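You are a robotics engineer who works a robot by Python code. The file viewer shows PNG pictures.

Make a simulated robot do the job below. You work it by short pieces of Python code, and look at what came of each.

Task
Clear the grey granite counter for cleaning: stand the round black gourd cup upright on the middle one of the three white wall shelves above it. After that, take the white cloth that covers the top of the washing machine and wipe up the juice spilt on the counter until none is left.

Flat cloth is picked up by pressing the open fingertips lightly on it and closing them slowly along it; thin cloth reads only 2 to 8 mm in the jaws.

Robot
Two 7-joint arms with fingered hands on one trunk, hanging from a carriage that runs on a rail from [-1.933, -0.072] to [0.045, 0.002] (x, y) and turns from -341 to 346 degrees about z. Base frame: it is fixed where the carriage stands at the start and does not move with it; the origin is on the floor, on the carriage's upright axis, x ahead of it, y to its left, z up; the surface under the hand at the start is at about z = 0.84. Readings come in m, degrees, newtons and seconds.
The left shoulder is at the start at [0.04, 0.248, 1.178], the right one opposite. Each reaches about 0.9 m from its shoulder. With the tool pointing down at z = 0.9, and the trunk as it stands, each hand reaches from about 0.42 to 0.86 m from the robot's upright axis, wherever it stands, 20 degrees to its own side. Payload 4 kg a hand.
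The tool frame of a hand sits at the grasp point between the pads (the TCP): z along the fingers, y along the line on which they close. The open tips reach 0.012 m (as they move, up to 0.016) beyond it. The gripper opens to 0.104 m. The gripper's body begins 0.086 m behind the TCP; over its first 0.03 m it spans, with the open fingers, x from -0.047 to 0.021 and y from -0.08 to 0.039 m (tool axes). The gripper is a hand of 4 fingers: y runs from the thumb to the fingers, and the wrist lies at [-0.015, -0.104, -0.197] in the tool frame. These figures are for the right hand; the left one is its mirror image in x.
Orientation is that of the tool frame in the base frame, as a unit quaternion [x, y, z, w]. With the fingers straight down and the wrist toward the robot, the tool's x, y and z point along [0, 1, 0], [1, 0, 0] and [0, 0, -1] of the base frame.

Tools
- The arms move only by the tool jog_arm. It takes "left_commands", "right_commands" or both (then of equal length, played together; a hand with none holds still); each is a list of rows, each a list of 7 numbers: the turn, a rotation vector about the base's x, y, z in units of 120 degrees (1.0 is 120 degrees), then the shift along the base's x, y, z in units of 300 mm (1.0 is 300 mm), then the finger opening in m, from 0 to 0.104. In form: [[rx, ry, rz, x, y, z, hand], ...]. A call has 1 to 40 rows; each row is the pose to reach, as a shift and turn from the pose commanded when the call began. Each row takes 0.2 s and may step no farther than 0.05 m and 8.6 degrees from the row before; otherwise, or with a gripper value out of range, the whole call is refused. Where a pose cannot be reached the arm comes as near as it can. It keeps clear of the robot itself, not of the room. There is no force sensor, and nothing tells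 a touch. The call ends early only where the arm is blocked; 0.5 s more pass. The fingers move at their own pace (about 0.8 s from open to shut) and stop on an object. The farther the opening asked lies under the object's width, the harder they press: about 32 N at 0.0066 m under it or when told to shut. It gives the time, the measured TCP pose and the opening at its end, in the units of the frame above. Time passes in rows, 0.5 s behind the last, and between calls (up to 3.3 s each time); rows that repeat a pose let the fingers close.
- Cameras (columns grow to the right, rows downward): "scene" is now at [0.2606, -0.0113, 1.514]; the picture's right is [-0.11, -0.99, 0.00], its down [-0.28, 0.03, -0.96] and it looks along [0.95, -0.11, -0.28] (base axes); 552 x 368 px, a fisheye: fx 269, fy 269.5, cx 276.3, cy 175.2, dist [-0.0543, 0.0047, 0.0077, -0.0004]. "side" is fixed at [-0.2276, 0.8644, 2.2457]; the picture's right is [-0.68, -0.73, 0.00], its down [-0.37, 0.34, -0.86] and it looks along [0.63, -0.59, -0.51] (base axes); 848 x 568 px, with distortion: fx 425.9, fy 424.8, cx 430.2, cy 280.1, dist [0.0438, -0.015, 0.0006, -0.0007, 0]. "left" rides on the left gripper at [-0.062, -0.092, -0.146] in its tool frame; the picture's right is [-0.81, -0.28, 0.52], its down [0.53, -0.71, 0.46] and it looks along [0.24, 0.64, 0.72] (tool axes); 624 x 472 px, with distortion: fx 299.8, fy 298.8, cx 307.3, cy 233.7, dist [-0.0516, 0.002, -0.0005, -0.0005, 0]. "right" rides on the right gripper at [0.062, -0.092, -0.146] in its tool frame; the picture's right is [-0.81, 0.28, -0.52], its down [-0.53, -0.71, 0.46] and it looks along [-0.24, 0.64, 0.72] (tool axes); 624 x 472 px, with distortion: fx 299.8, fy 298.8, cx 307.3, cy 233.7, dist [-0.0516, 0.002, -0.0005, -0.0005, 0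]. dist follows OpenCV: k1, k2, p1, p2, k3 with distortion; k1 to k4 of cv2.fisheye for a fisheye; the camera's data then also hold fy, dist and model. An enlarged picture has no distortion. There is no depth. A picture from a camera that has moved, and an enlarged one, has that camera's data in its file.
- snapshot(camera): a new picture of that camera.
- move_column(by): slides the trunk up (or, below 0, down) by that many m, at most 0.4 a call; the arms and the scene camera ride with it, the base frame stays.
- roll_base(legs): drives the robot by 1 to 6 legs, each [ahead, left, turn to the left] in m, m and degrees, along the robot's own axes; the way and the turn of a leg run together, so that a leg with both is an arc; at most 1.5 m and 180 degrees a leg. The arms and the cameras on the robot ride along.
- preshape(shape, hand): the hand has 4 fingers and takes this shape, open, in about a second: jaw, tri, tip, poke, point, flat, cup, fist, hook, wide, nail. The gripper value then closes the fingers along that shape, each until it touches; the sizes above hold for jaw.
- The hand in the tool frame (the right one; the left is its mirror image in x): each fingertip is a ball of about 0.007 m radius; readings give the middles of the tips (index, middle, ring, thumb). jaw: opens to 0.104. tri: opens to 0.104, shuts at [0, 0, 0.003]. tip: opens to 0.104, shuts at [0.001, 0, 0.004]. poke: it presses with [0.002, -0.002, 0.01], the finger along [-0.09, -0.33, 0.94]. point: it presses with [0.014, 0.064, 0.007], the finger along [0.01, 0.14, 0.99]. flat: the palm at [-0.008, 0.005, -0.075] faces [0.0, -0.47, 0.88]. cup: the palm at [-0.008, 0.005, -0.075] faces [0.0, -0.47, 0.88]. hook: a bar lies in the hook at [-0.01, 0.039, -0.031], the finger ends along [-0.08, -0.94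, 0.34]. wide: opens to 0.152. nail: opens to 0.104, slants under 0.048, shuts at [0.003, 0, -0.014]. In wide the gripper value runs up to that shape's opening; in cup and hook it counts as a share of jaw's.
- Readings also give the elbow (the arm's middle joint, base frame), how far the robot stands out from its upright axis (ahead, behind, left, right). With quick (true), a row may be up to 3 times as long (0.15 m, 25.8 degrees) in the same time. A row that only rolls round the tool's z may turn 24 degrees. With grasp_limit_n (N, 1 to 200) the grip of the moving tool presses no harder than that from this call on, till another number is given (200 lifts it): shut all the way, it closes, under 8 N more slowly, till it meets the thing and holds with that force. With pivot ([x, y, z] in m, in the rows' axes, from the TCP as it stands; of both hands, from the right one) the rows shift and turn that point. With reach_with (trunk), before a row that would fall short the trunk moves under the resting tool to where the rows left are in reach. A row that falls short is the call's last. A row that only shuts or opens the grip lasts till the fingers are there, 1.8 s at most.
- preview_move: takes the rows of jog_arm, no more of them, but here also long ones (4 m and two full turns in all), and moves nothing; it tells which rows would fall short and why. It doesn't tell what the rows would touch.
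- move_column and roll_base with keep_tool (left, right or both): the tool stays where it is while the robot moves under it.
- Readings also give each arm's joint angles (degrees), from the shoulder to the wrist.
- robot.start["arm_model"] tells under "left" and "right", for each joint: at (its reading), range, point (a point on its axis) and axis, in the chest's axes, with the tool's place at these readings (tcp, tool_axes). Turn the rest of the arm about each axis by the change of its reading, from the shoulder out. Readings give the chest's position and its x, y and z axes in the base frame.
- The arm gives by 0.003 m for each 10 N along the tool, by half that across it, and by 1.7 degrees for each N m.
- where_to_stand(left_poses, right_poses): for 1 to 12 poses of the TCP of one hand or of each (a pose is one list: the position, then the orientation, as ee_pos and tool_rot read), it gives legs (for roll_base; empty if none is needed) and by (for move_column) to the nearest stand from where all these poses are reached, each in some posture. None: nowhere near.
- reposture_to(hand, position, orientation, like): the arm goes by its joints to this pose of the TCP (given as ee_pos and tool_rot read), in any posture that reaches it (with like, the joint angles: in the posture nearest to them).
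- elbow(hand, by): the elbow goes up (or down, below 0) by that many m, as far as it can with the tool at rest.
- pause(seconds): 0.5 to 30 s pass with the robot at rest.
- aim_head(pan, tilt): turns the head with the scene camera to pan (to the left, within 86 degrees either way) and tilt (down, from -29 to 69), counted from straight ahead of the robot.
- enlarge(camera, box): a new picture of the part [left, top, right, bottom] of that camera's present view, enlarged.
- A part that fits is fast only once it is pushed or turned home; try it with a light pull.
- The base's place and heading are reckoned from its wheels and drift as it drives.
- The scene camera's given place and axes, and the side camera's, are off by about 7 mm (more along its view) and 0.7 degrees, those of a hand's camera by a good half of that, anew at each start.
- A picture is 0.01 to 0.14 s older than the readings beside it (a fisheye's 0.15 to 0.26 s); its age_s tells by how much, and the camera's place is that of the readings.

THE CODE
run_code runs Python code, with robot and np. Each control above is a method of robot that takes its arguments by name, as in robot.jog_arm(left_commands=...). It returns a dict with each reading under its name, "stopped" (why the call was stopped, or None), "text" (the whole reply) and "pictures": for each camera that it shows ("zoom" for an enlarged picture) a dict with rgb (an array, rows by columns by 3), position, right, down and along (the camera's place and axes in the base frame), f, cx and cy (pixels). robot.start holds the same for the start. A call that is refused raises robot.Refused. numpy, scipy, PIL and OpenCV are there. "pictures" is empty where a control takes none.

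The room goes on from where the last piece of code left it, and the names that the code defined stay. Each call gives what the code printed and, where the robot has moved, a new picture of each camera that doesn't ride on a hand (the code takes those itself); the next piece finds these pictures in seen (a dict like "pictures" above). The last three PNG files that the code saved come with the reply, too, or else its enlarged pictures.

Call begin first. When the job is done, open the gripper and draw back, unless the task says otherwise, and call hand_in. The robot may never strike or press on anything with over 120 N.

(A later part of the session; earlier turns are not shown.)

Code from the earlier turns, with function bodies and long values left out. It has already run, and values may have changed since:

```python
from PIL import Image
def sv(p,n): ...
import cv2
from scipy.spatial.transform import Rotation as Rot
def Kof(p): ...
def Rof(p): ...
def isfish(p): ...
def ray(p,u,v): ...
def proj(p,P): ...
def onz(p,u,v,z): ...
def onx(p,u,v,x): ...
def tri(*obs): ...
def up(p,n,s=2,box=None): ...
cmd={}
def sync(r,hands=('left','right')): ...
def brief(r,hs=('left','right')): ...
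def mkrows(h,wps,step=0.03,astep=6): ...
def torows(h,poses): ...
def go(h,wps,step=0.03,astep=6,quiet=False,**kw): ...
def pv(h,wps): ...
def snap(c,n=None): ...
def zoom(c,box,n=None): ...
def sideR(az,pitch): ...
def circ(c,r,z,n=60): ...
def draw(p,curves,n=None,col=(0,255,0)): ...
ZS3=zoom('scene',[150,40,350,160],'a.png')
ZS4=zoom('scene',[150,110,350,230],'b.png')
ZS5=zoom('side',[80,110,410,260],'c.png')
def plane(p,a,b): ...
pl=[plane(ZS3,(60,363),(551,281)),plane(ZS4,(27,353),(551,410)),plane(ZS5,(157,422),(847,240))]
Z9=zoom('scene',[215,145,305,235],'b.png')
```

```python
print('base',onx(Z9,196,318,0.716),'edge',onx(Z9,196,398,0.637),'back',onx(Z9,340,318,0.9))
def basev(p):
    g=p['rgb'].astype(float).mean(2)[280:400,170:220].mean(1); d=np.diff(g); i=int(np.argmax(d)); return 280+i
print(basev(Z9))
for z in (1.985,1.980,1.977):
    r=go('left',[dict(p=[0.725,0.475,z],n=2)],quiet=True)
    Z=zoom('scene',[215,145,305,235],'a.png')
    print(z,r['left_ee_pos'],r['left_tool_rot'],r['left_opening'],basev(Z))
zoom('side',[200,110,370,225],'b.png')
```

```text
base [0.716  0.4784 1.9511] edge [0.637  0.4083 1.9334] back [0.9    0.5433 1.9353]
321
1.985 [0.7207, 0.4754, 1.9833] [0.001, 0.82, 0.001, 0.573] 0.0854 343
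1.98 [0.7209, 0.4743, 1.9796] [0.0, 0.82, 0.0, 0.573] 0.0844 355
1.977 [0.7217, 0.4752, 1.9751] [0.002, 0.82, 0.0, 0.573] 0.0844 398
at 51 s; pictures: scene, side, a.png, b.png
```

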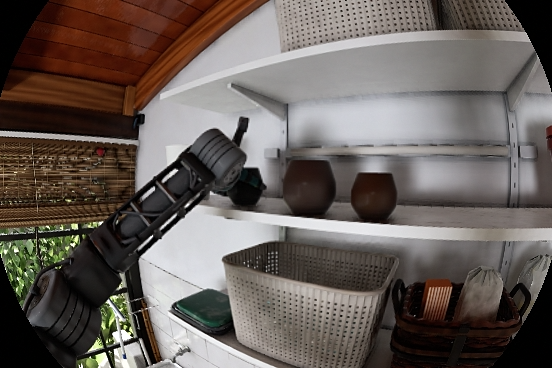

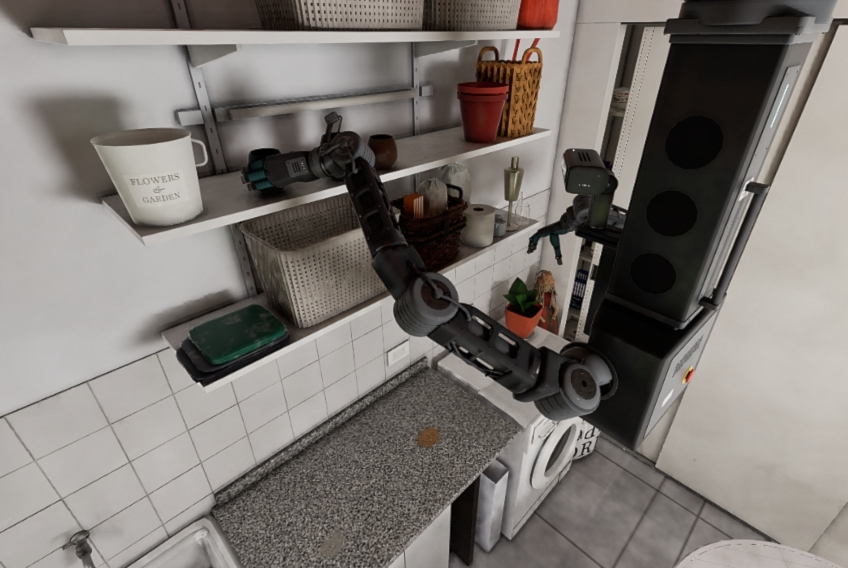

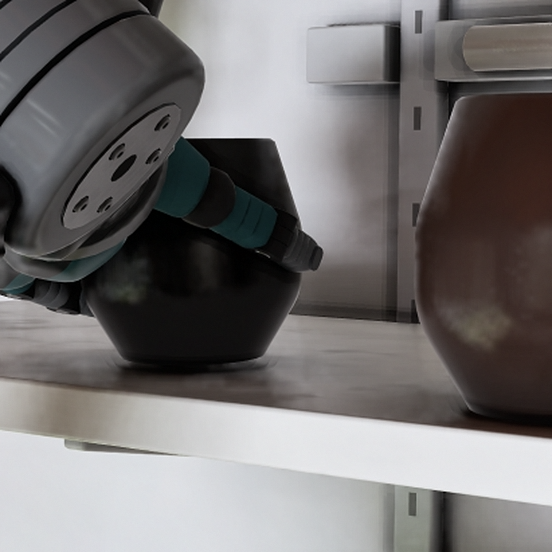

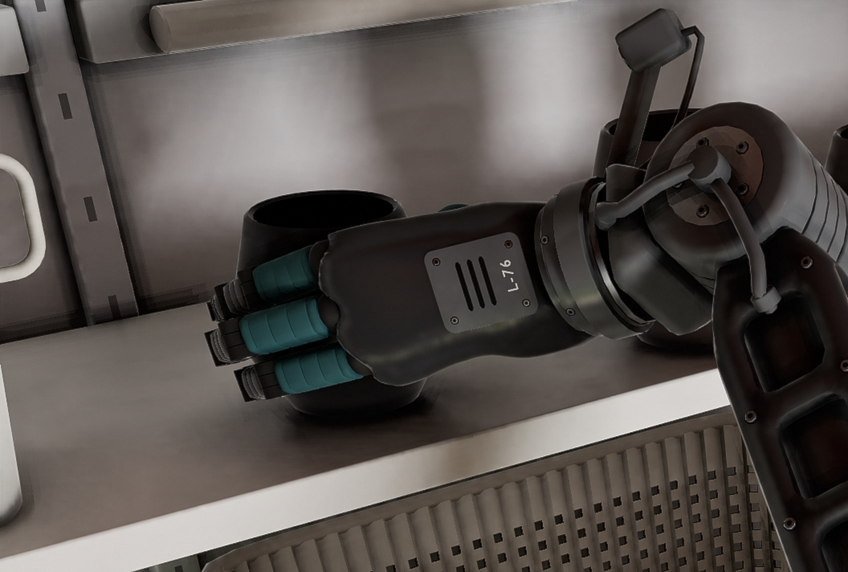

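```python
def rimv(p):
    g=p['rgb'].astype(float).mean(2)[110:180,225:265].mean(1); d=np.diff(g); i=int(np.argmin(d)); w=-d[i-1:i+2]; return 110+i+float((w*[-1,0,1]).sum()/w.sum())
print(rimv(Z))
prev=rimv(Z)
for z in (1.975,1.973):
    r=go('left',[dict(p=[0.725,0.475,z],n=3)],quiet=True)
    Z=zoom('scene',[215,145,305,235],'a.png')
    v=rimv(Z);print(z,r['left_ee_pos'],r['left_tool_rot'],r['left_opening'],v)
    if v-prev<1.5: break
    prev=v
snap('left','b.png')
```

```text
137.39882870843488
1.975 [0.7213, 0.4751, 1.9743] [0.002, 0.82, 0.0, 0.573] 0.0842 138.84031685723502
at 52 s; pictures: scene, side, a.png, b.png
```

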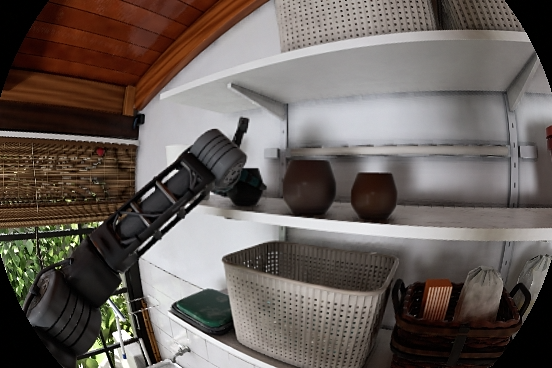

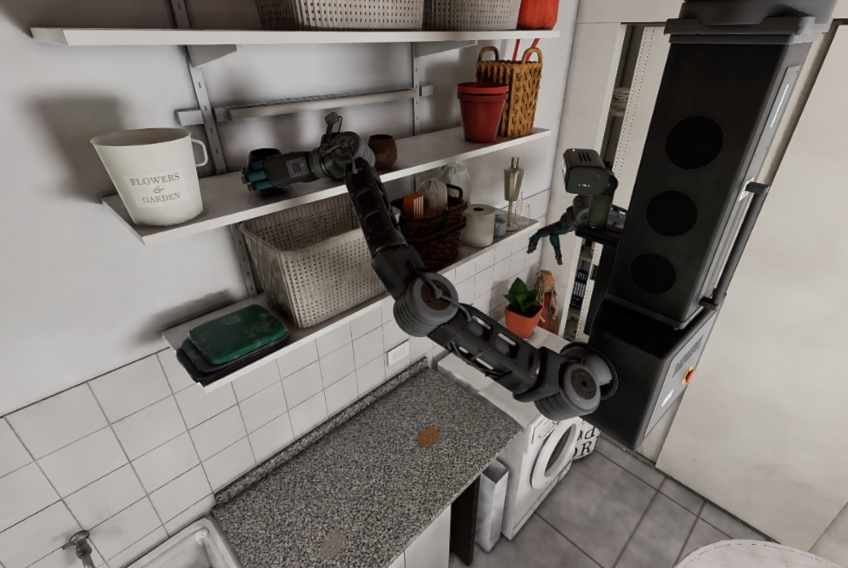

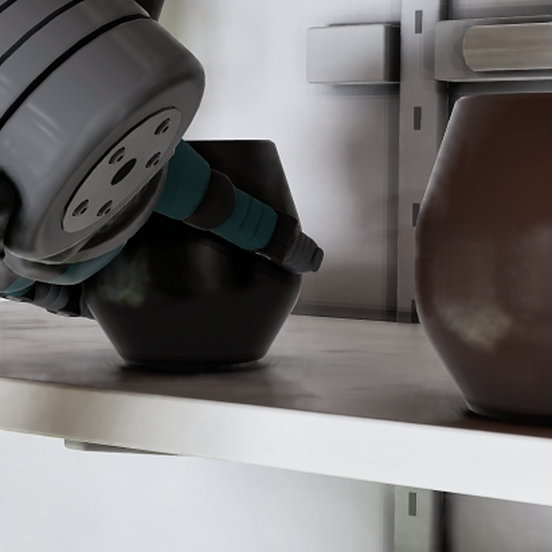

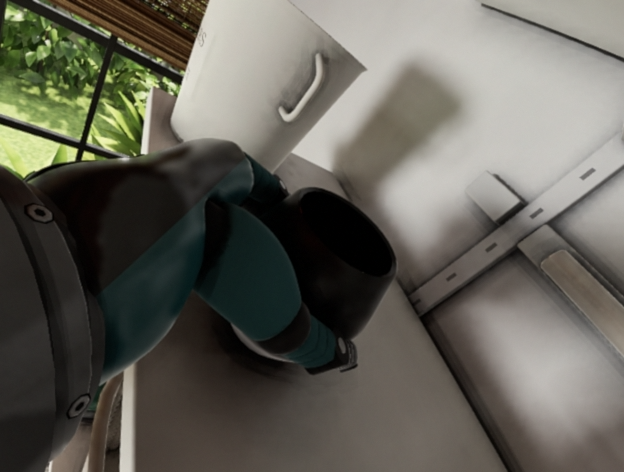

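```python
r=go('left',[dict(p=[0.725,0.475,1.9735],n=3)],quiet=True)
Z=zoom('scene',[215,145,305,235]);print(r['left_ee_pos'],rimv(Z))
cmd['left']['g']=0.078
r=go('left',[dict(g=0.10,n=6,ramp=True),dict(g=0.118,n=4,ramp=True),dict(n=2)])
print(r['left_fingertips'])
Z=zoom('scene',[215,145,305,235],'a.png');print(rimv(Z))
snap('left','b.png');zoom('side',[200,110,370,225],'c.png')
```

```text
[0.7235, 0.4741, 1.9741] 142.21675986039705
t 61.4 stopped None chest [-0.0004, -0.0001, 1.6387] base [-0.0005, 0.0013, 0.0]
  left [0.7234 0.4744 1.974 ] [0.002 0.82  0.    0.573] open 0.1137 q [-51.7, 142.8, 90.0, 50.1, 45.0, -74.1, 120.3] elbow [0.2582, 0.422, 1.8088]
  err [-0.0016 -0.0006  0.0005] 0.25
[[-0.0059, 0.0643, 0.0008], [0.0107, 0.0655, -0.0002], [0.0285, 0.0669, -0.003], [0.0004, -0.0653, -0.0022]]
145.51555042952592
at 61 s; pictures: scene, side, a.png, b.png, c.png
```

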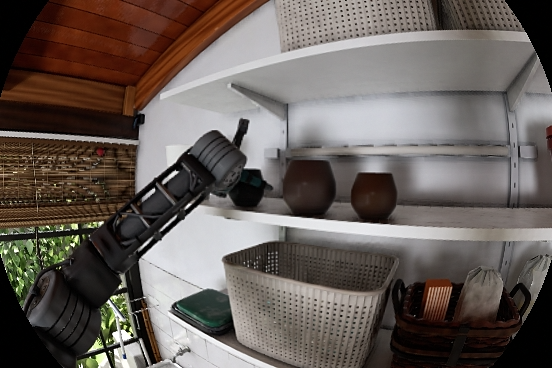

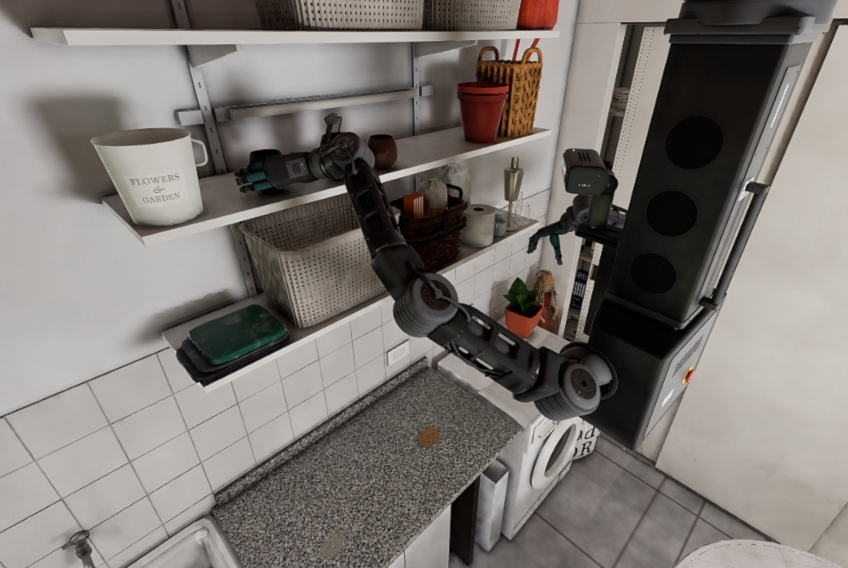

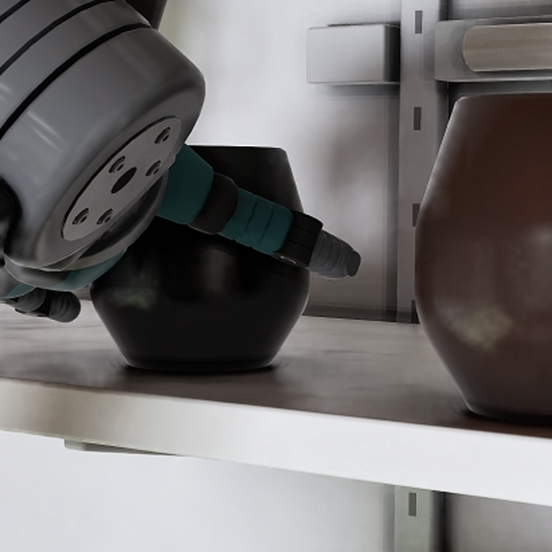

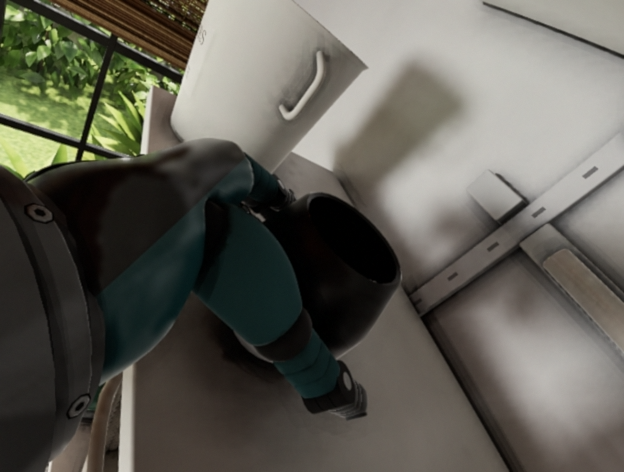

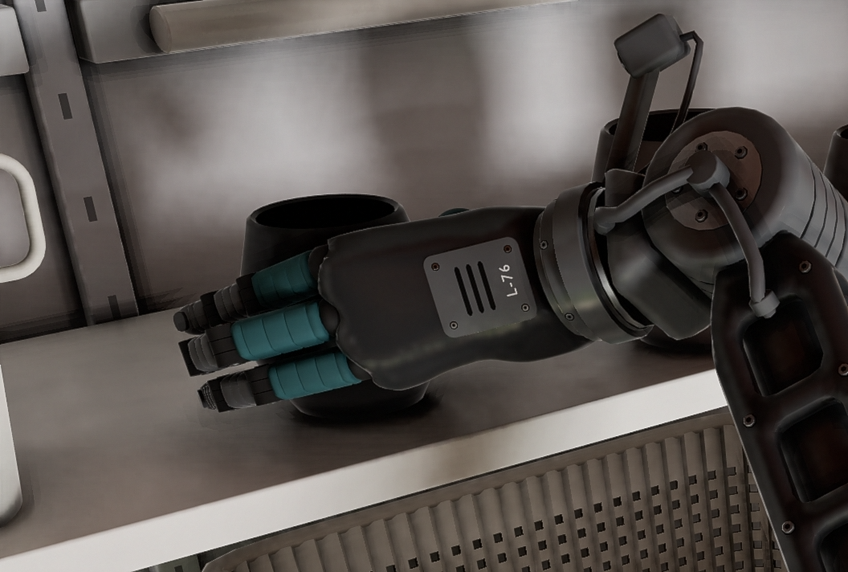

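```python
r=go('left',[dict(p=[0.65,0.474,1.99],step=0.01,g=0.122),dict(p=[0.50,0.474,2.0],step=0.025)])
zoom('scene',[190,130,330,240],'a.png')
r=go('left',[dict(p=[0.48,0.47,1.70])],step=0.03)
zoom('side',[80,110,410,260],'b.png')
print(r['stands out'])
```

```text
t 64.8 stopped None chest [0.0004, 0.0001, 1.6375] base [-0.0005, 0.0013, 0.0]
  left [0.4956 0.4737 1.9991] [0.002 0.819 0.    0.573] open 0.1223 q [-36.2, 117.2, 94.6, 93.7, 50.4, -100.3, 120.9] elbow [0.1421, 0.5242, 1.7828]
  err [-0.0044 -0.0003 -0.0009] 0.23
t 67.5 stopped None chest [0.0009, 0.0005, 1.6399] base [-0.0005, 0.0013, 0.0]
  left [0.4764 0.4714 1.7   ] [0.002 0.819 0.    0.573] open 0.1223 q [-49.8, 81.6, 75.3, 139.1, 33.2, -89.1, 146.1] elbow [0.0307, 0.5728, 1.6229]
  err [-0.0036  0.0014  0.    ] 0.23
[0.526, 0.094, 0.645, 0.635]
at 67 s; pictures: scene, side, a.png, b.png
```

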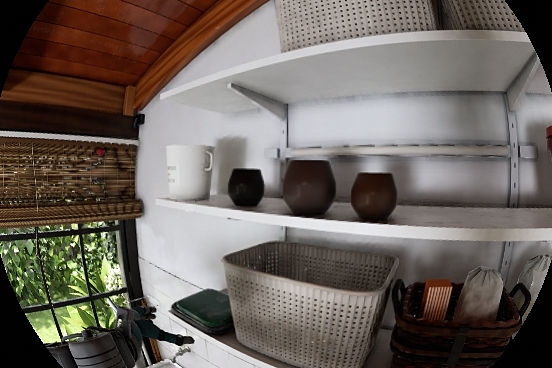

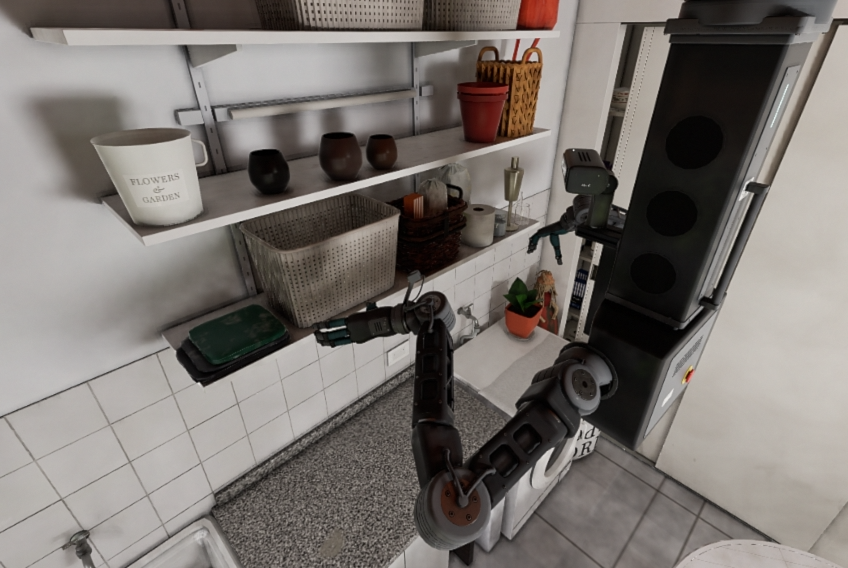

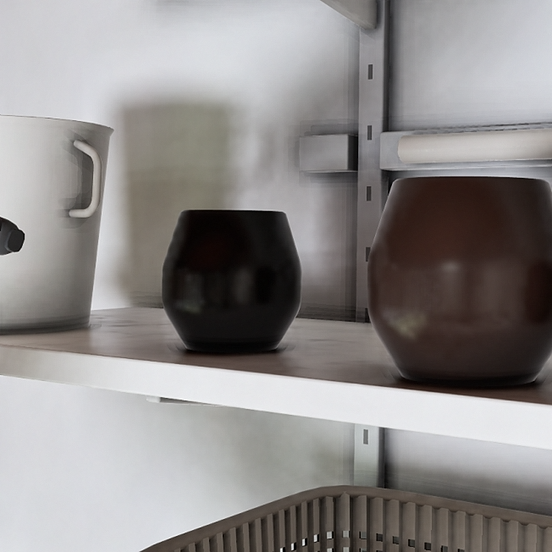

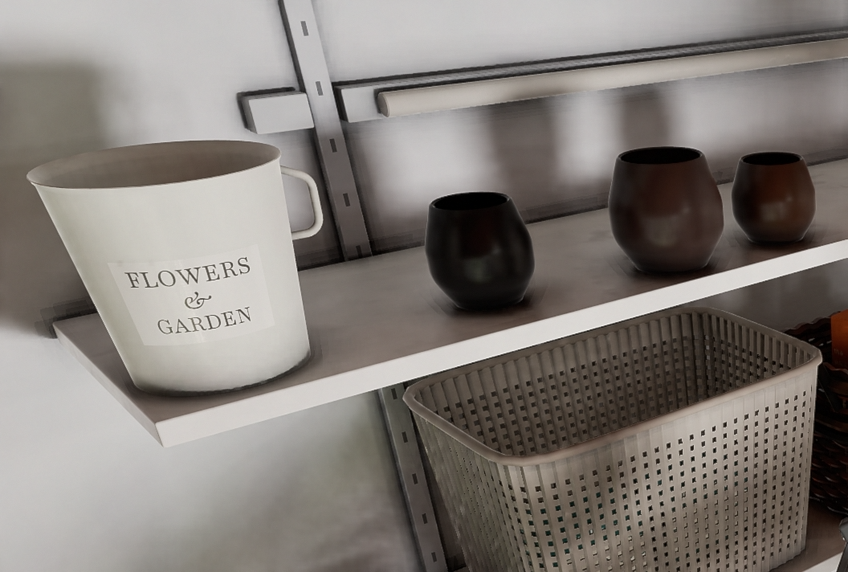

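```python
robot.aim_head(pan=-50,tilt=55)
r=robot.move_column(by=-0.25)
HW0=snap('scene')
r=robot.move_column(by=-0.21); brief(r); sync(r)
HW=snap('scene'); up(HW,'a.png',2)
ZW=zoom('side',[420,270,620,450],'b.png')
R1=snap('right','c.png')
```

```text
t 76.1 stopped None chest [-0.0003, 0.0001, 1.1773] base [-0.0005, 0.0013, 0.0]
  left [0.476  0.4713 1.2401] [0.002 0.82  0.    0.573] open 0.1223 q [-46.6, 81.7, 72.6, 138.9, 33.5, -89.7, 145.5] elbow [0.034, 0.5717, 1.16]
  right [ 0.4505 -0.3005  1.1308] [ 0.707  0.707 -0.001  0.   ] open 0.1036 q [84.8, 77.9, -56.8, 129.0, -101.5, 88.7, -131.2] elbow [0.1339, -0.5595, 1.1827]
at 76 s; pictures: scene, side, a.png, b.png, c.png
```

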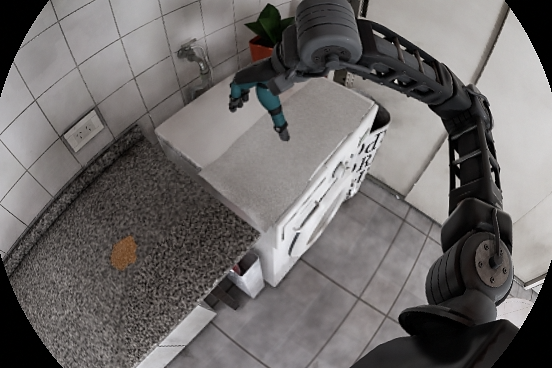

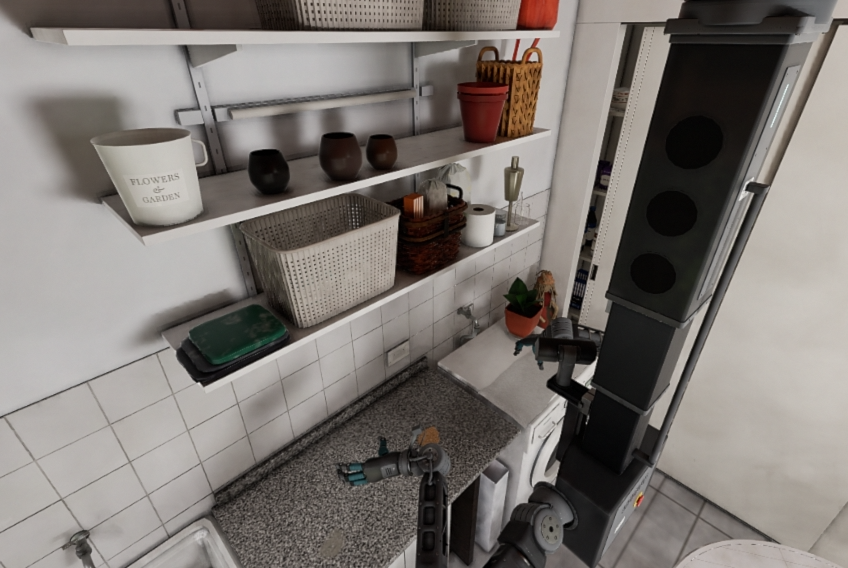

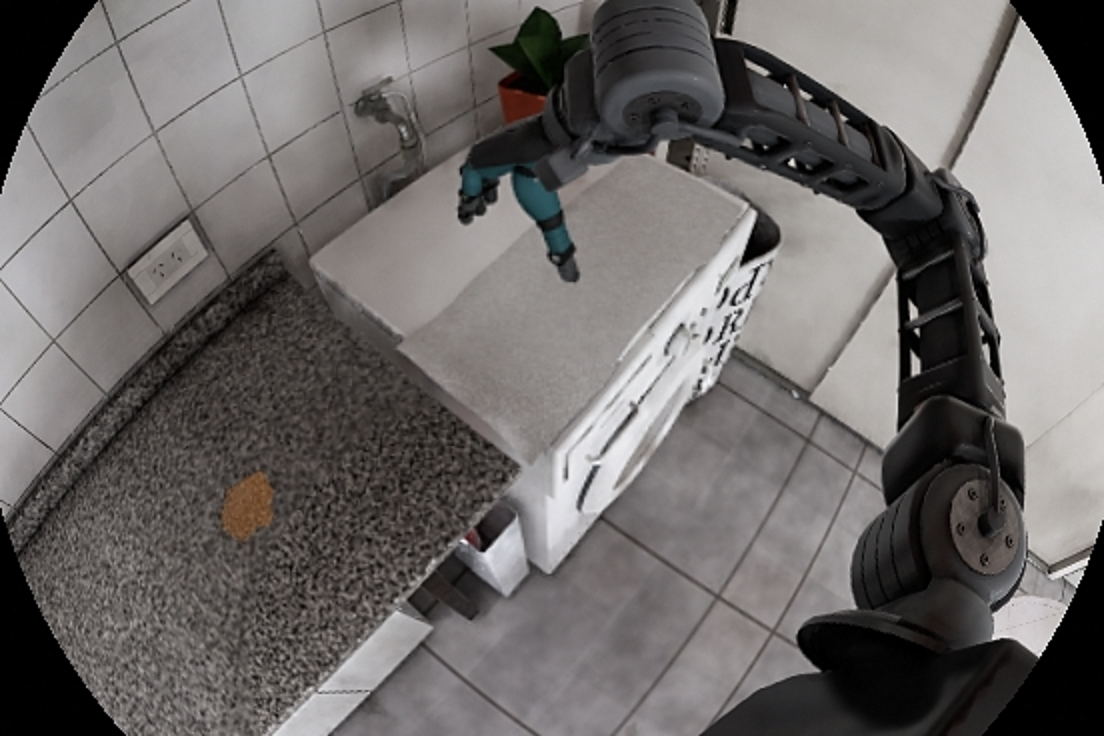

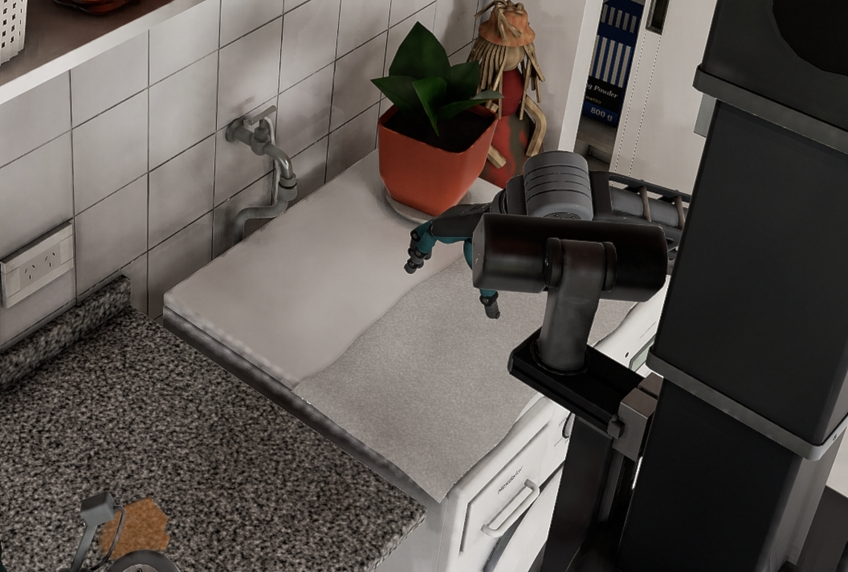

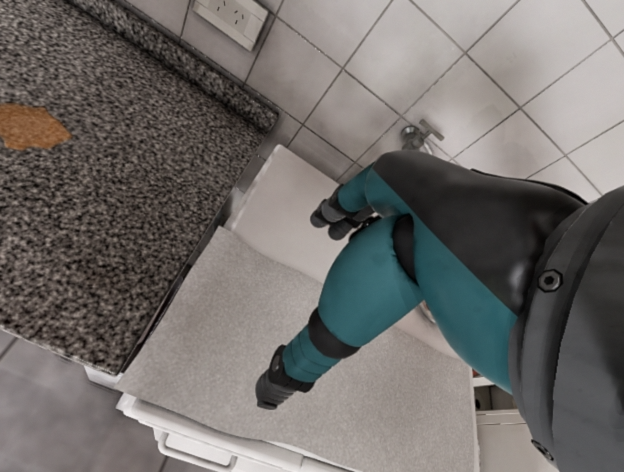

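```python
print('cloth back-left',tri((HW,198,174),(ZW,292,389),(R1,219,226)))
print('cloth front-left',tri((HW,264,233),(ZW,440,502),(R1,114,388)))
print('washer back-left',tri((HW,155,130),(ZW,165,294),(R1,279,145)))
print('counter corner',tri((HW,259,233),(ZW,425,508),(R1,118,374)))
for z in (0.86,0.87):
    print(z,'far corners',onz(HW,374,103,z),onz(HW,323,78,z),onz(R1,469,366,z))
print('saucer',onz(ZW,425,215,0.865))
ZJ=zoom('scene',[95,225,155,285],'a.png')
ZJr=zoom('right',[0,60,130,190],'b.png')
ZK=zoom('scene',[185,60,395,250],'c.png')
```

```text
cloth back-left (array([ 0.6441, -0.2354,  0.8544]), [0.0051, 0.0032, 0.0023])
cloth front-left (array([ 0.3883, -0.2328,  0.8443]), [0.0056, 0.002, 0.0047])
washer back-left (array([ 0.9106, -0.2468,  0.8536]), [0.0091, 0.0068, 0.004])
counter corner (array([ 0.4049, -0.2287,  0.8224]), [0.0057, 0.0026, 0.0046])
0.86 far corners [ 0.4065 -0.8513  0.86  ] [ 0.6312 -0.8473  0.86  ] [ 0.6654 -0.8455  0.86  ]
0.87 far corners [ 0.4031 -0.8379  0.87  ] [ 0.6241 -0.834   0.87  ] [ 0.6581 -0.831   0.87  ]
saucer [ 0.7453 -0.673   0.865 ]
at 76 s; pictures: a.png, b.png, c.png
```

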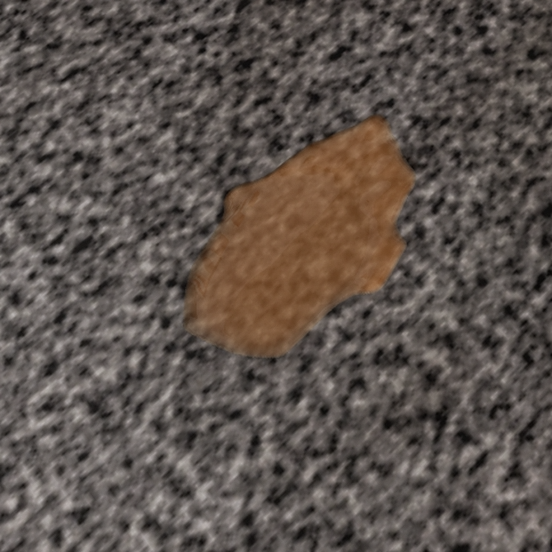

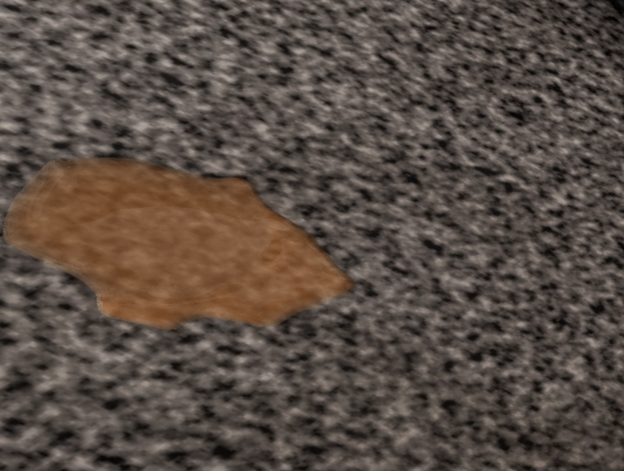

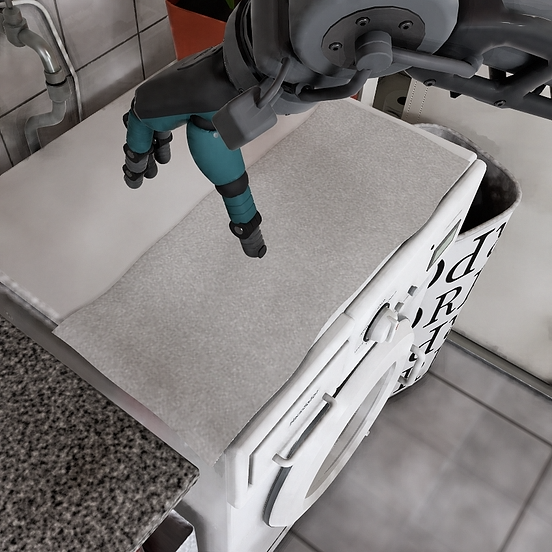

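```python
Rd=Rot.from_matrix(np.array([[0,1,0],[1,0,0],[0,0,-1.]]).T)
pv('right',[dict(p=[0.52,-0.36,0.95],R=Rd),dict(p=[0.52,-0.36,0.865]),dict(p=[0.52,-0.36,1.1]),dict(p=[0.63,0.08,1.0]),dict(p=[0.70,0.18,0.85]),dict(p=[0.55,0.18,0.85]),dict(p=[0.55,-0.02,0.85]),dict(p=[0.52,-0.75,0.9])])
def omask(p):
    hsv=cv2.cvtColor(cv2.GaussianBlur(p['rgb'],(0,0),1.0),cv2.COLOR_RGB2HSV)
    return (hsv[...,0]>=6)&(hsv[...,0]<=22)&(hsv[...,1]>85)&(hsv[...,2]>40)
m=omask(ZJ);cs,_=cv2.findContours(m.astype(np.uint8),cv2.RETR_EXTERNAL,cv2.CHAIN_APPROX_NONE);c=max(cs,key=len)[:,0]
J=np.array([onz(ZJ,u,v,0.84) for u,v in c[::8]]);print(J.min(0),J.max(0),J.mean(0))
print('juice tip',tri((ZJ,379,117),(ZJr,353,286)))
go('right',[dict(p=[0.52,-0.30,1.0],R=Rd)])
Ra=snap('right','a.png')
go('right',[dict(p=[0.52,-0.36,0.92],R=Rd)])
Rb=snap('right','b.png')
```

```text
right hand would fall short: row 5, 8 (row 5: joint 2 at its end (1 is at the shoulder); short by 0.038 m and 0.0 degrees; another posture of the arm reaches the last pose; with reach_with the robot looks for a place from which the rows are in reach)
right fingertips at the last pose, as now bent (base frame): [[0.578, -0.744, 0.896], [0.579, -0.761, 0.895], [0.579, -0.778, 0.899], [0.461, -0.75, 0.897]]
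[0.5885 0.019  0.84  ] [0.6784 0.1215 0.84  ] [0.6337 0.0716 0.84  ]
juice tip (array([0.6434, 0.0177, 0.8555]), [0.0027, 0.0027])
t 77.6 stopped None chest [-0.0004, 0.0001, 1.1773] base [-0.0005, 0.0013, 0.0]
  right [ 0.5187 -0.2989  0.998 ] [ 0.707  0.707 -0.001 -0.001] open 0.1036 q [70.9, 73.5, -66.0, 122.3, -119.2, 72.7, -130.1] elbow [0.1566, -0.55, 1.1512]
  err [-0.0013  0.0011 -0.002 ] 0.16
t 78.8 stopped None chest [-0.0004, 0.0002, 1.1773] base [-0.0005, 0.0013, 0.0]
  right [ 0.5197 -0.3595  0.9191] [ 0.707  0.708  0.    -0.001] open 0.1036 q [62.1, 80.4, -70.0, 118.2, -123.1, 57.2, -134.2] elbow [0.1184, -0.5615, 1.1498]
  err [-0.0003  0.0005 -0.0009] 0.14
at 79 s; pictures: scene, side, a.png, b.png
```

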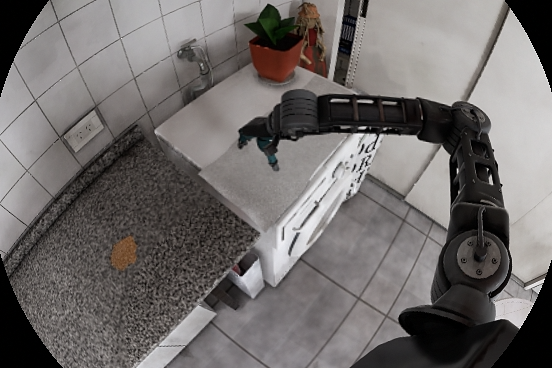

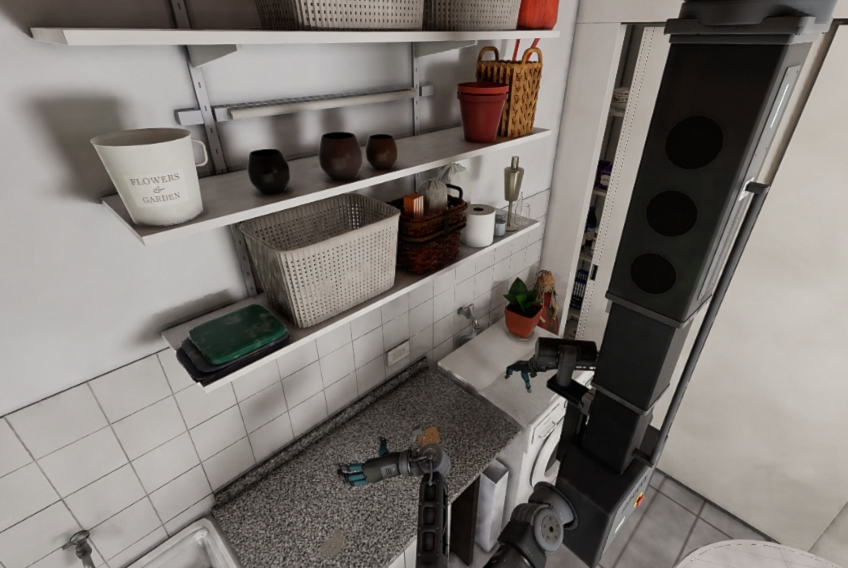

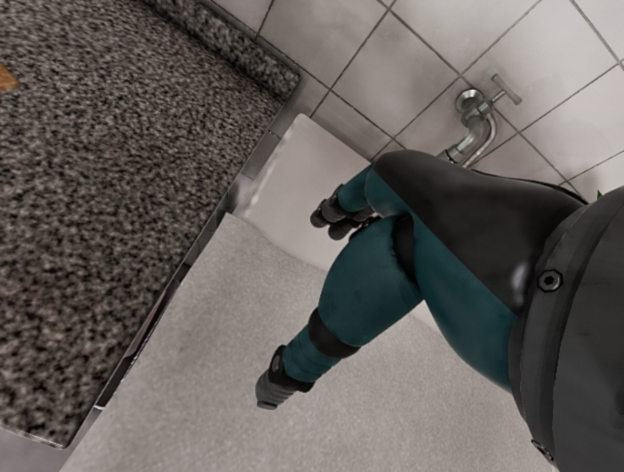

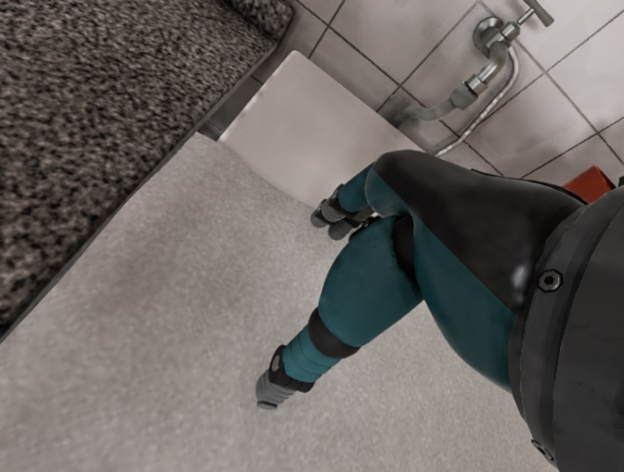

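```python
HW2=seen['scene']; SW2=seen['side']
def ortho(p,z,xr,yr,res=0.001):
    xs=np.arange(xr[1],xr[0],-res);ys=np.arange(yr[1],yr[0],-res)
    Xg,Yg=np.meshgrid(xs,ys,indexing='ij');P=np.c_[Xg.ravel(),Yg.ravel(),np.full(Xg.size,z)]
    uv=proj(p,P).astype(np.float32).reshape(Xg.shape+(2,))
    return cv2.remap(p['rgb'],uv[...,0],uv[...,1],cv2.INTER_LINEAR)
def hp(im,s=1.2):
    g=im.astype(np.float32).mean(2);return cv2.GaussianBlur(g,(0,0),s)-cv2.GaussianBlur(g,(0,0),6)
def sweep(pa,pb,xr,yr,zs):
    out=[]
    for z in zs:
        a,b=hp(ortho(pa,z,xr,yr)),hp(ortho(pb,z,xr,yr))
        m=cv2.matchTemplate(a,b[3:-3,3:-3],cv2.TM_CCOEFF_NORMED);out.append(m[3,3])
    out=np.array(out);return zs[out.argmax()],out.max()
zs_=np.arange(0.81,0.89,0.001)
print('counter',sweep(R1,Ra,(0.5,0.6),(-0.18,-0.08),zs_),sweep(Ra,Rb,(0.55,0.65),(-0.2,-0.1),zs_),sweep(R1,Rb,(0.55,0.65),(-0.2,-0.1),zs_))
print('cloth',sweep(Ra,Rb,(0.50,0.58),(-0.32,-0.26),zs_),sweep(R1,Ra,(0.45,0.55),(-0.32,-0.26),zs_))
print('corner',tri((R1,219,226),(Ra,226,212),(Rb,197,132)))
for p,n in ((HW2,'a.png'),):
    Image.fromarray(ortho(p,0.855,(0.3,1.0),(-0.95,0.2),0.0015)).save(n)
```

```text
counter (np.float64(0.8260000000000001), np.float32(0.67947036)) (np.float64(0.8470000000000001), np.float32(0.7537434)) (np.float64(0.8400000000000001), np.float32(0.8416623))
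cloth (np.float64(0.8730000000000001), np.float32(0.7974031)) (np.float64(0.8750000000000001), np.float32(0.88274413))
corner (array([ 0.6349, -0.2335,  0.8661]), [0.0004, 0.0012, 0.0009])
at 79 s; pictures: a.png
```

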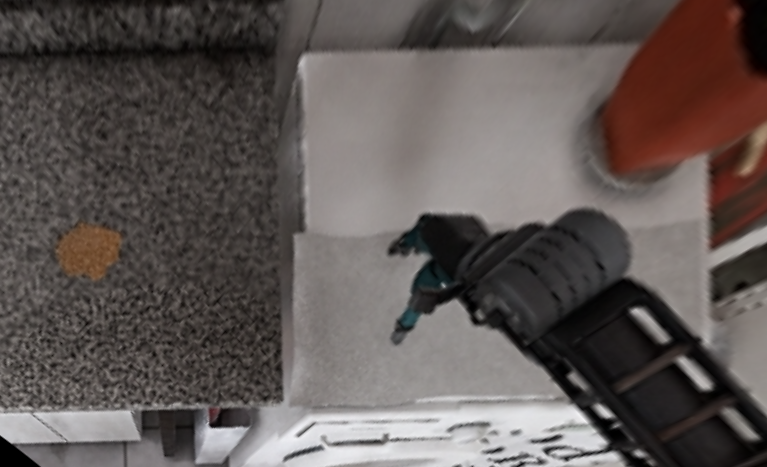

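```python
def downR(yaw): return Rot.from_euler('z',yaw,degrees=True)*Rd
for yw in (20,35):
    pv('right',[dict(p=[0.52,-0.36,0.95]),dict(p=[0.63,0.08,0.95],R=downR(yw)),dict(p=[0.71,0.16,0.85]),dict(p=[0.55,0.16,0.85]),dict(p=[0.55,-0.02,0.85]),dict(p=[0.71,-0.02,0.85])])
def probe(h,zs,thr=0.0022):
    p=cmd[h]['p'].copy();e0=None
    for z in zs:
        p[2]=z;r=go(h,[dict(p=p.copy(),n=2)],quiet=True)
        e=r[h+'_ee_pos'][2]-z
        if e0 is None: e0=e
        print(round(z,4),r[h+'_ee_pos'],round(e,4),r[h+'_tool_rot'],r[h+'_opening'],[t[2] for t in r[h+'_fingertips']],r['chest position'][2])
        if e-e0>thr or r['stopped']: break
    return r
r=probe('right',np.arange(0.897,0.86,-0.002))
snap('right','a.png');zoom('scene',[225,125,305,205],'b.png')
```

```text
right hand would fall short: row 3 (row 3: joint 2 at its end (1 is at the shoulder); short by 0.013 m and 0.0 degrees; another posture of the arm reaches the last pose; with reach_with the robot looks for a place from which the rows are in reach)
right fingertips at the last pose, as now bent (base frame): [[0.762, 0.005, 0.846], [0.769, -0.01, 0.845], [0.775, -0.026, 0.849], [0.654, -0.04, 0.847]]
right hand would fall short: row 3 (row 3: joint 7 at its end (1 is at the shoulder); short by 0.02 m and 0.0 degrees; another posture of the arm reaches the last pose; with reach_with the robot looks for a place from which the rows are in reach)
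right fingertips at the last pose, as now bent (base frame): [[0.754, 0.018, 0.846], [0.764, 0.005, 0.845], [0.774, -0.009, 0.849], [0.661, -0.054, 0.847]]
0.897 [0.5189, -0.3602, 0.8962] -0.0008 [0.707, 0.707, -0.001, 0.0] 0.1036 [0.0023, 0.0041, -0.0002, 0.0023] 1.1773
0.895 [0.518, -0.3606, 0.8943] -0.0007 [0.707, 0.707, -0.001, 0.0] 0.1036 [0.0023, 0.0041, -0.0002, 0.0023] 1.1773
0.893 [0.5203, -0.3591, 0.891] -0.002 [0.707, 0.707, -0.001, -0.001] 0.1036 [0.0023, 0.0041, -0.0002, 0.0023] 1.1773
0.891 [0.5194, -0.3609, 0.8901] -0.0009 [0.707, 0.707, -0.001, 0.0] 0.1036 [0.0023, 0.0041, -0.0002, 0.0023] 1.1773
0.889 [0.52, -0.3599, 0.8881] -0.0009 [0.707, 0.707, -0.001, 0.0] 0.1036 [0.0023, 0.0041, -0.0002, 0.0023] 1.1773
0.887 [0.5188, -0.3601, 0.8856] -0.0014 [0.707, 0.707, -0.001, 0.0] 0.1036 [0.0023, 0.0041, -0.0002, 0.0023] 1.1773
0.885 [0.5177, -0.3604, 0.8836] -0.0014 [0.707, 0.707, -0.001, 0.0] 0.1036 [0.0023, 0.0041, -0.0002, 0.0023] 1.1773
0.883 [0.5196, -0.36, 0.8818] -0.0012 [0.707, 0.707, -0.001, 0.0] 0.1036 [0.0023, 0.0041, -0.0002, 0.0023] 1.1773
0.881 [0.5184, -0.3593, 0.8794] -0.0016 [0.707, 0.707, -0.001, 0.0] 0.1036 [0.0023, 0.0041, -0.0002, 0.0023] 1.1773
0.879 [0.5205, -0.36, 0.8781] -0.0009 [0.707, 0.707, -0.001, 0.0] 0.1036 [0.0023, 0.0041, -0.0002, 0.0023] 1.1773
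0.877 [0.5201, -0.3592, 0.8759] -0.0011 [0.708, 0.707, 0.002, 0.001] 0.1034 [0.0023, 0.0041, -0.0002, 0.0023] 1.1774
0.875 [0.5216, -0.3597, 0.8754] 0.0004 [0.707, 0.707, 0.004, 0.004] 0.1034 [0.0023, 0.0041, -0.0002, 0.0023] 1.1774
0.873 [0.5221, -0.3601, 0.8752] 0.0022 [0.706, 0.708, 0.006, 0.007] 0.104 [0.0023, 0.0038, -0.0002, 0.0023] 1.1774
at 88 s; pictures: scene, side, a.png, b.png
```

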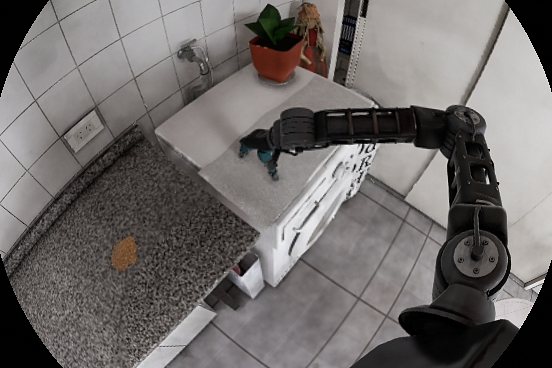

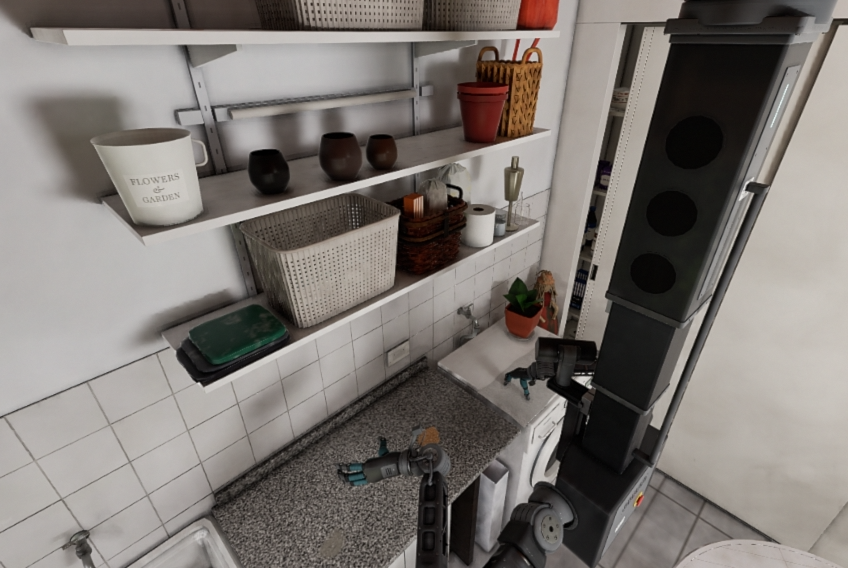

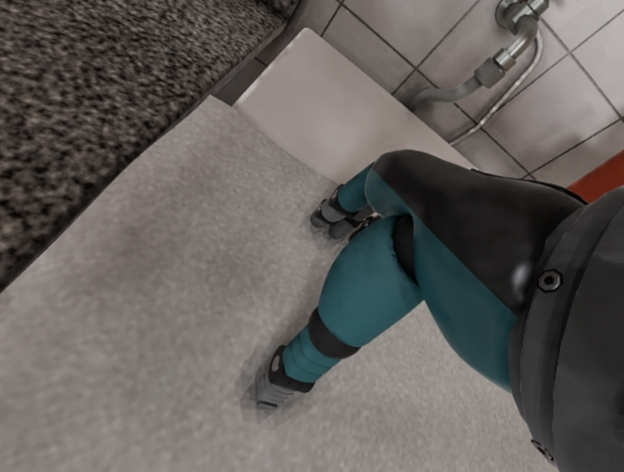

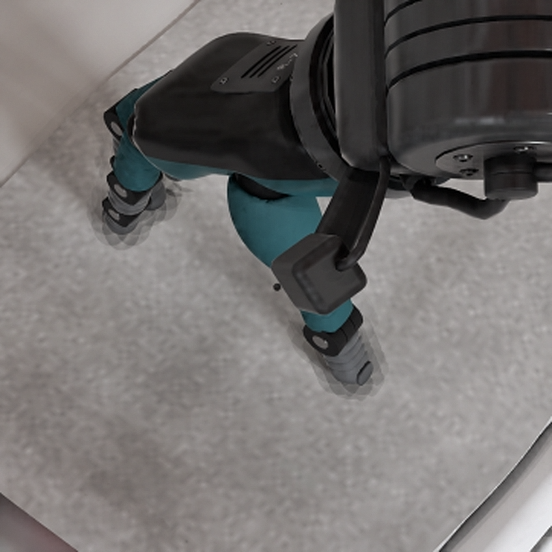

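```python
r=go('right',[dict(p=[0.52,-0.36,0.874],g=0.05,n=12,ramp=True)],grasp_limit_n=30)
print(r['right_fingertips']); snap('right','a.png')
r=go('right',[dict(g=0.0,n=12,ramp=True),dict(n=3)])
print(r['right_fingertips']); snap('right','b.png');zoom('scene',[195,105,325,235],'c.png')
```

```text
t 94.0 stopped None chest [0.0, -0.0003, 1.1774] base [-0.0005, 0.0013, 0.0]
  right [ 0.5197 -0.3621  0.8772] [0.707 0.707 0.001 0.001] open 0.05 q [58.0, 79.0, -72.0, 116.3, -128.8, 52.8, -131.3] elbow [0.1243, -0.5609, 1.14]
  err [-0.0003 -0.0021  0.0032] 0.16
[[0.0061, 0.0314, 0.0037], [-0.0113, 0.0333, 0.0042], [-0.0273, 0.0299, -0.0003], [-0.0001, -0.033, 0.0032]]
t 100.1 stopped None chest [0.0, -0.0001, 1.1773] base [-0.0005, 0.0013, 0.0]
  right [ 0.5211 -0.3595  0.8766] [0.707 0.707 0.003 0.001] open 0.0052 q [57.9, 79.1, -72.0, 116.4, -128.7, 52.5, -131.3] elbow [0.1243, -0.5609, 1.14]
  err [0.0011 0.0005 0.0026] 0.36
[[0.0085, 0.0113, 0.0038], [-0.0118, 0.0085, 0.0012], [-0.027, 0.0067, 0.0008], [0.0011, 0.0019, -0.0025]]
at 100 s; pictures: scene, side, a.png, b.png, c.png
```

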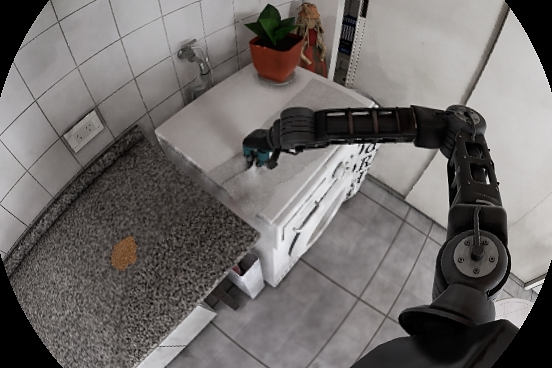

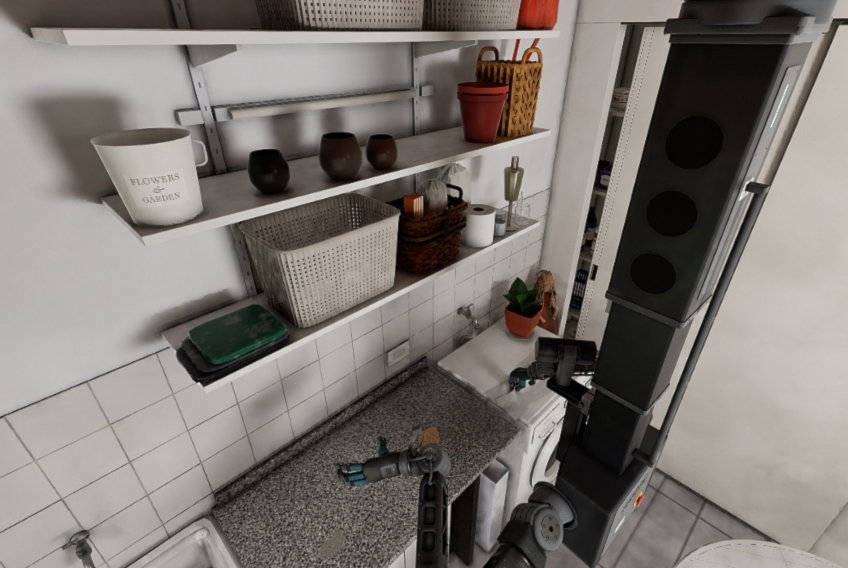

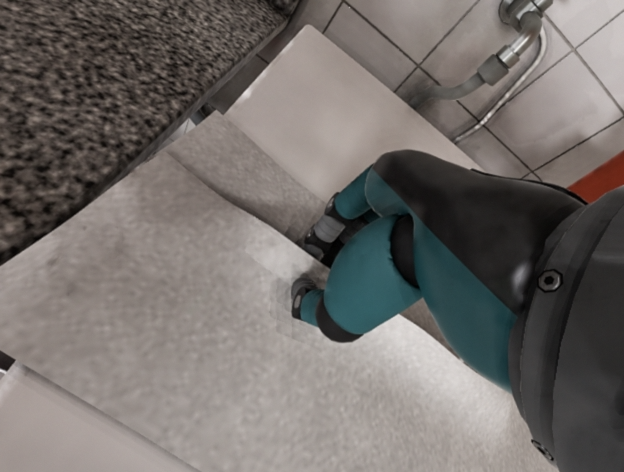

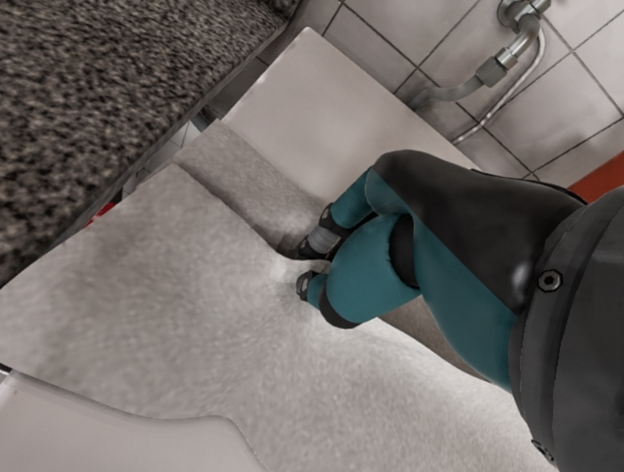

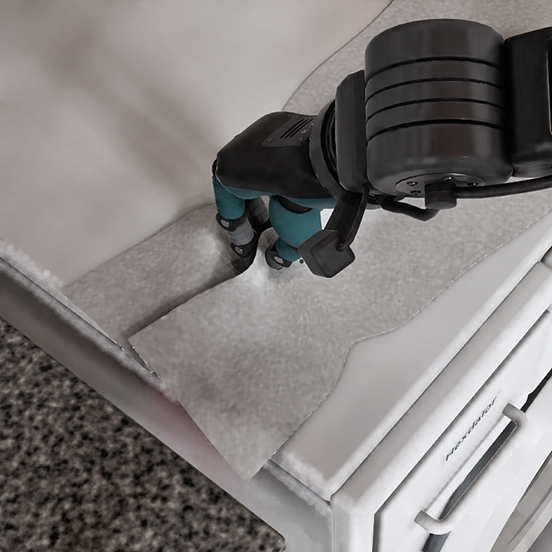

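```python
r=go('right',[dict(p=[0.52,-0.36,0.92],step=0.008),dict(p=[0.52,-0.35,1.0],step=0.015)])
print(r['right_fingertips']); snap('right','a.png');zoom('side',[440,300,620,450],'b.png')
```

```text
t 103.2 stopped None chest [-0.0004, 0.0001, 1.1773] base [-0.0005, 0.0013, 0.0]
  right [ 0.5205 -0.3501  0.9995] [0.707 0.708 0.    0.   ] open 0.0027 q [67.4, 79.6, -62.7, 119.7, -115.2, 67.9, -137.4] elbow [0.1225, -0.5623, 1.1583]
  err [ 0.0005 -0.0001 -0.0005] 0.08
[[0.0057, 0.012, 0.005], [-0.0115, 0.0094, 0.0031], [-0.0268, 0.004, 0.0016], [0.0001, 0.0021, -0.0007]]
at 104 s; pictures: scene, side, a.png, b.png
```

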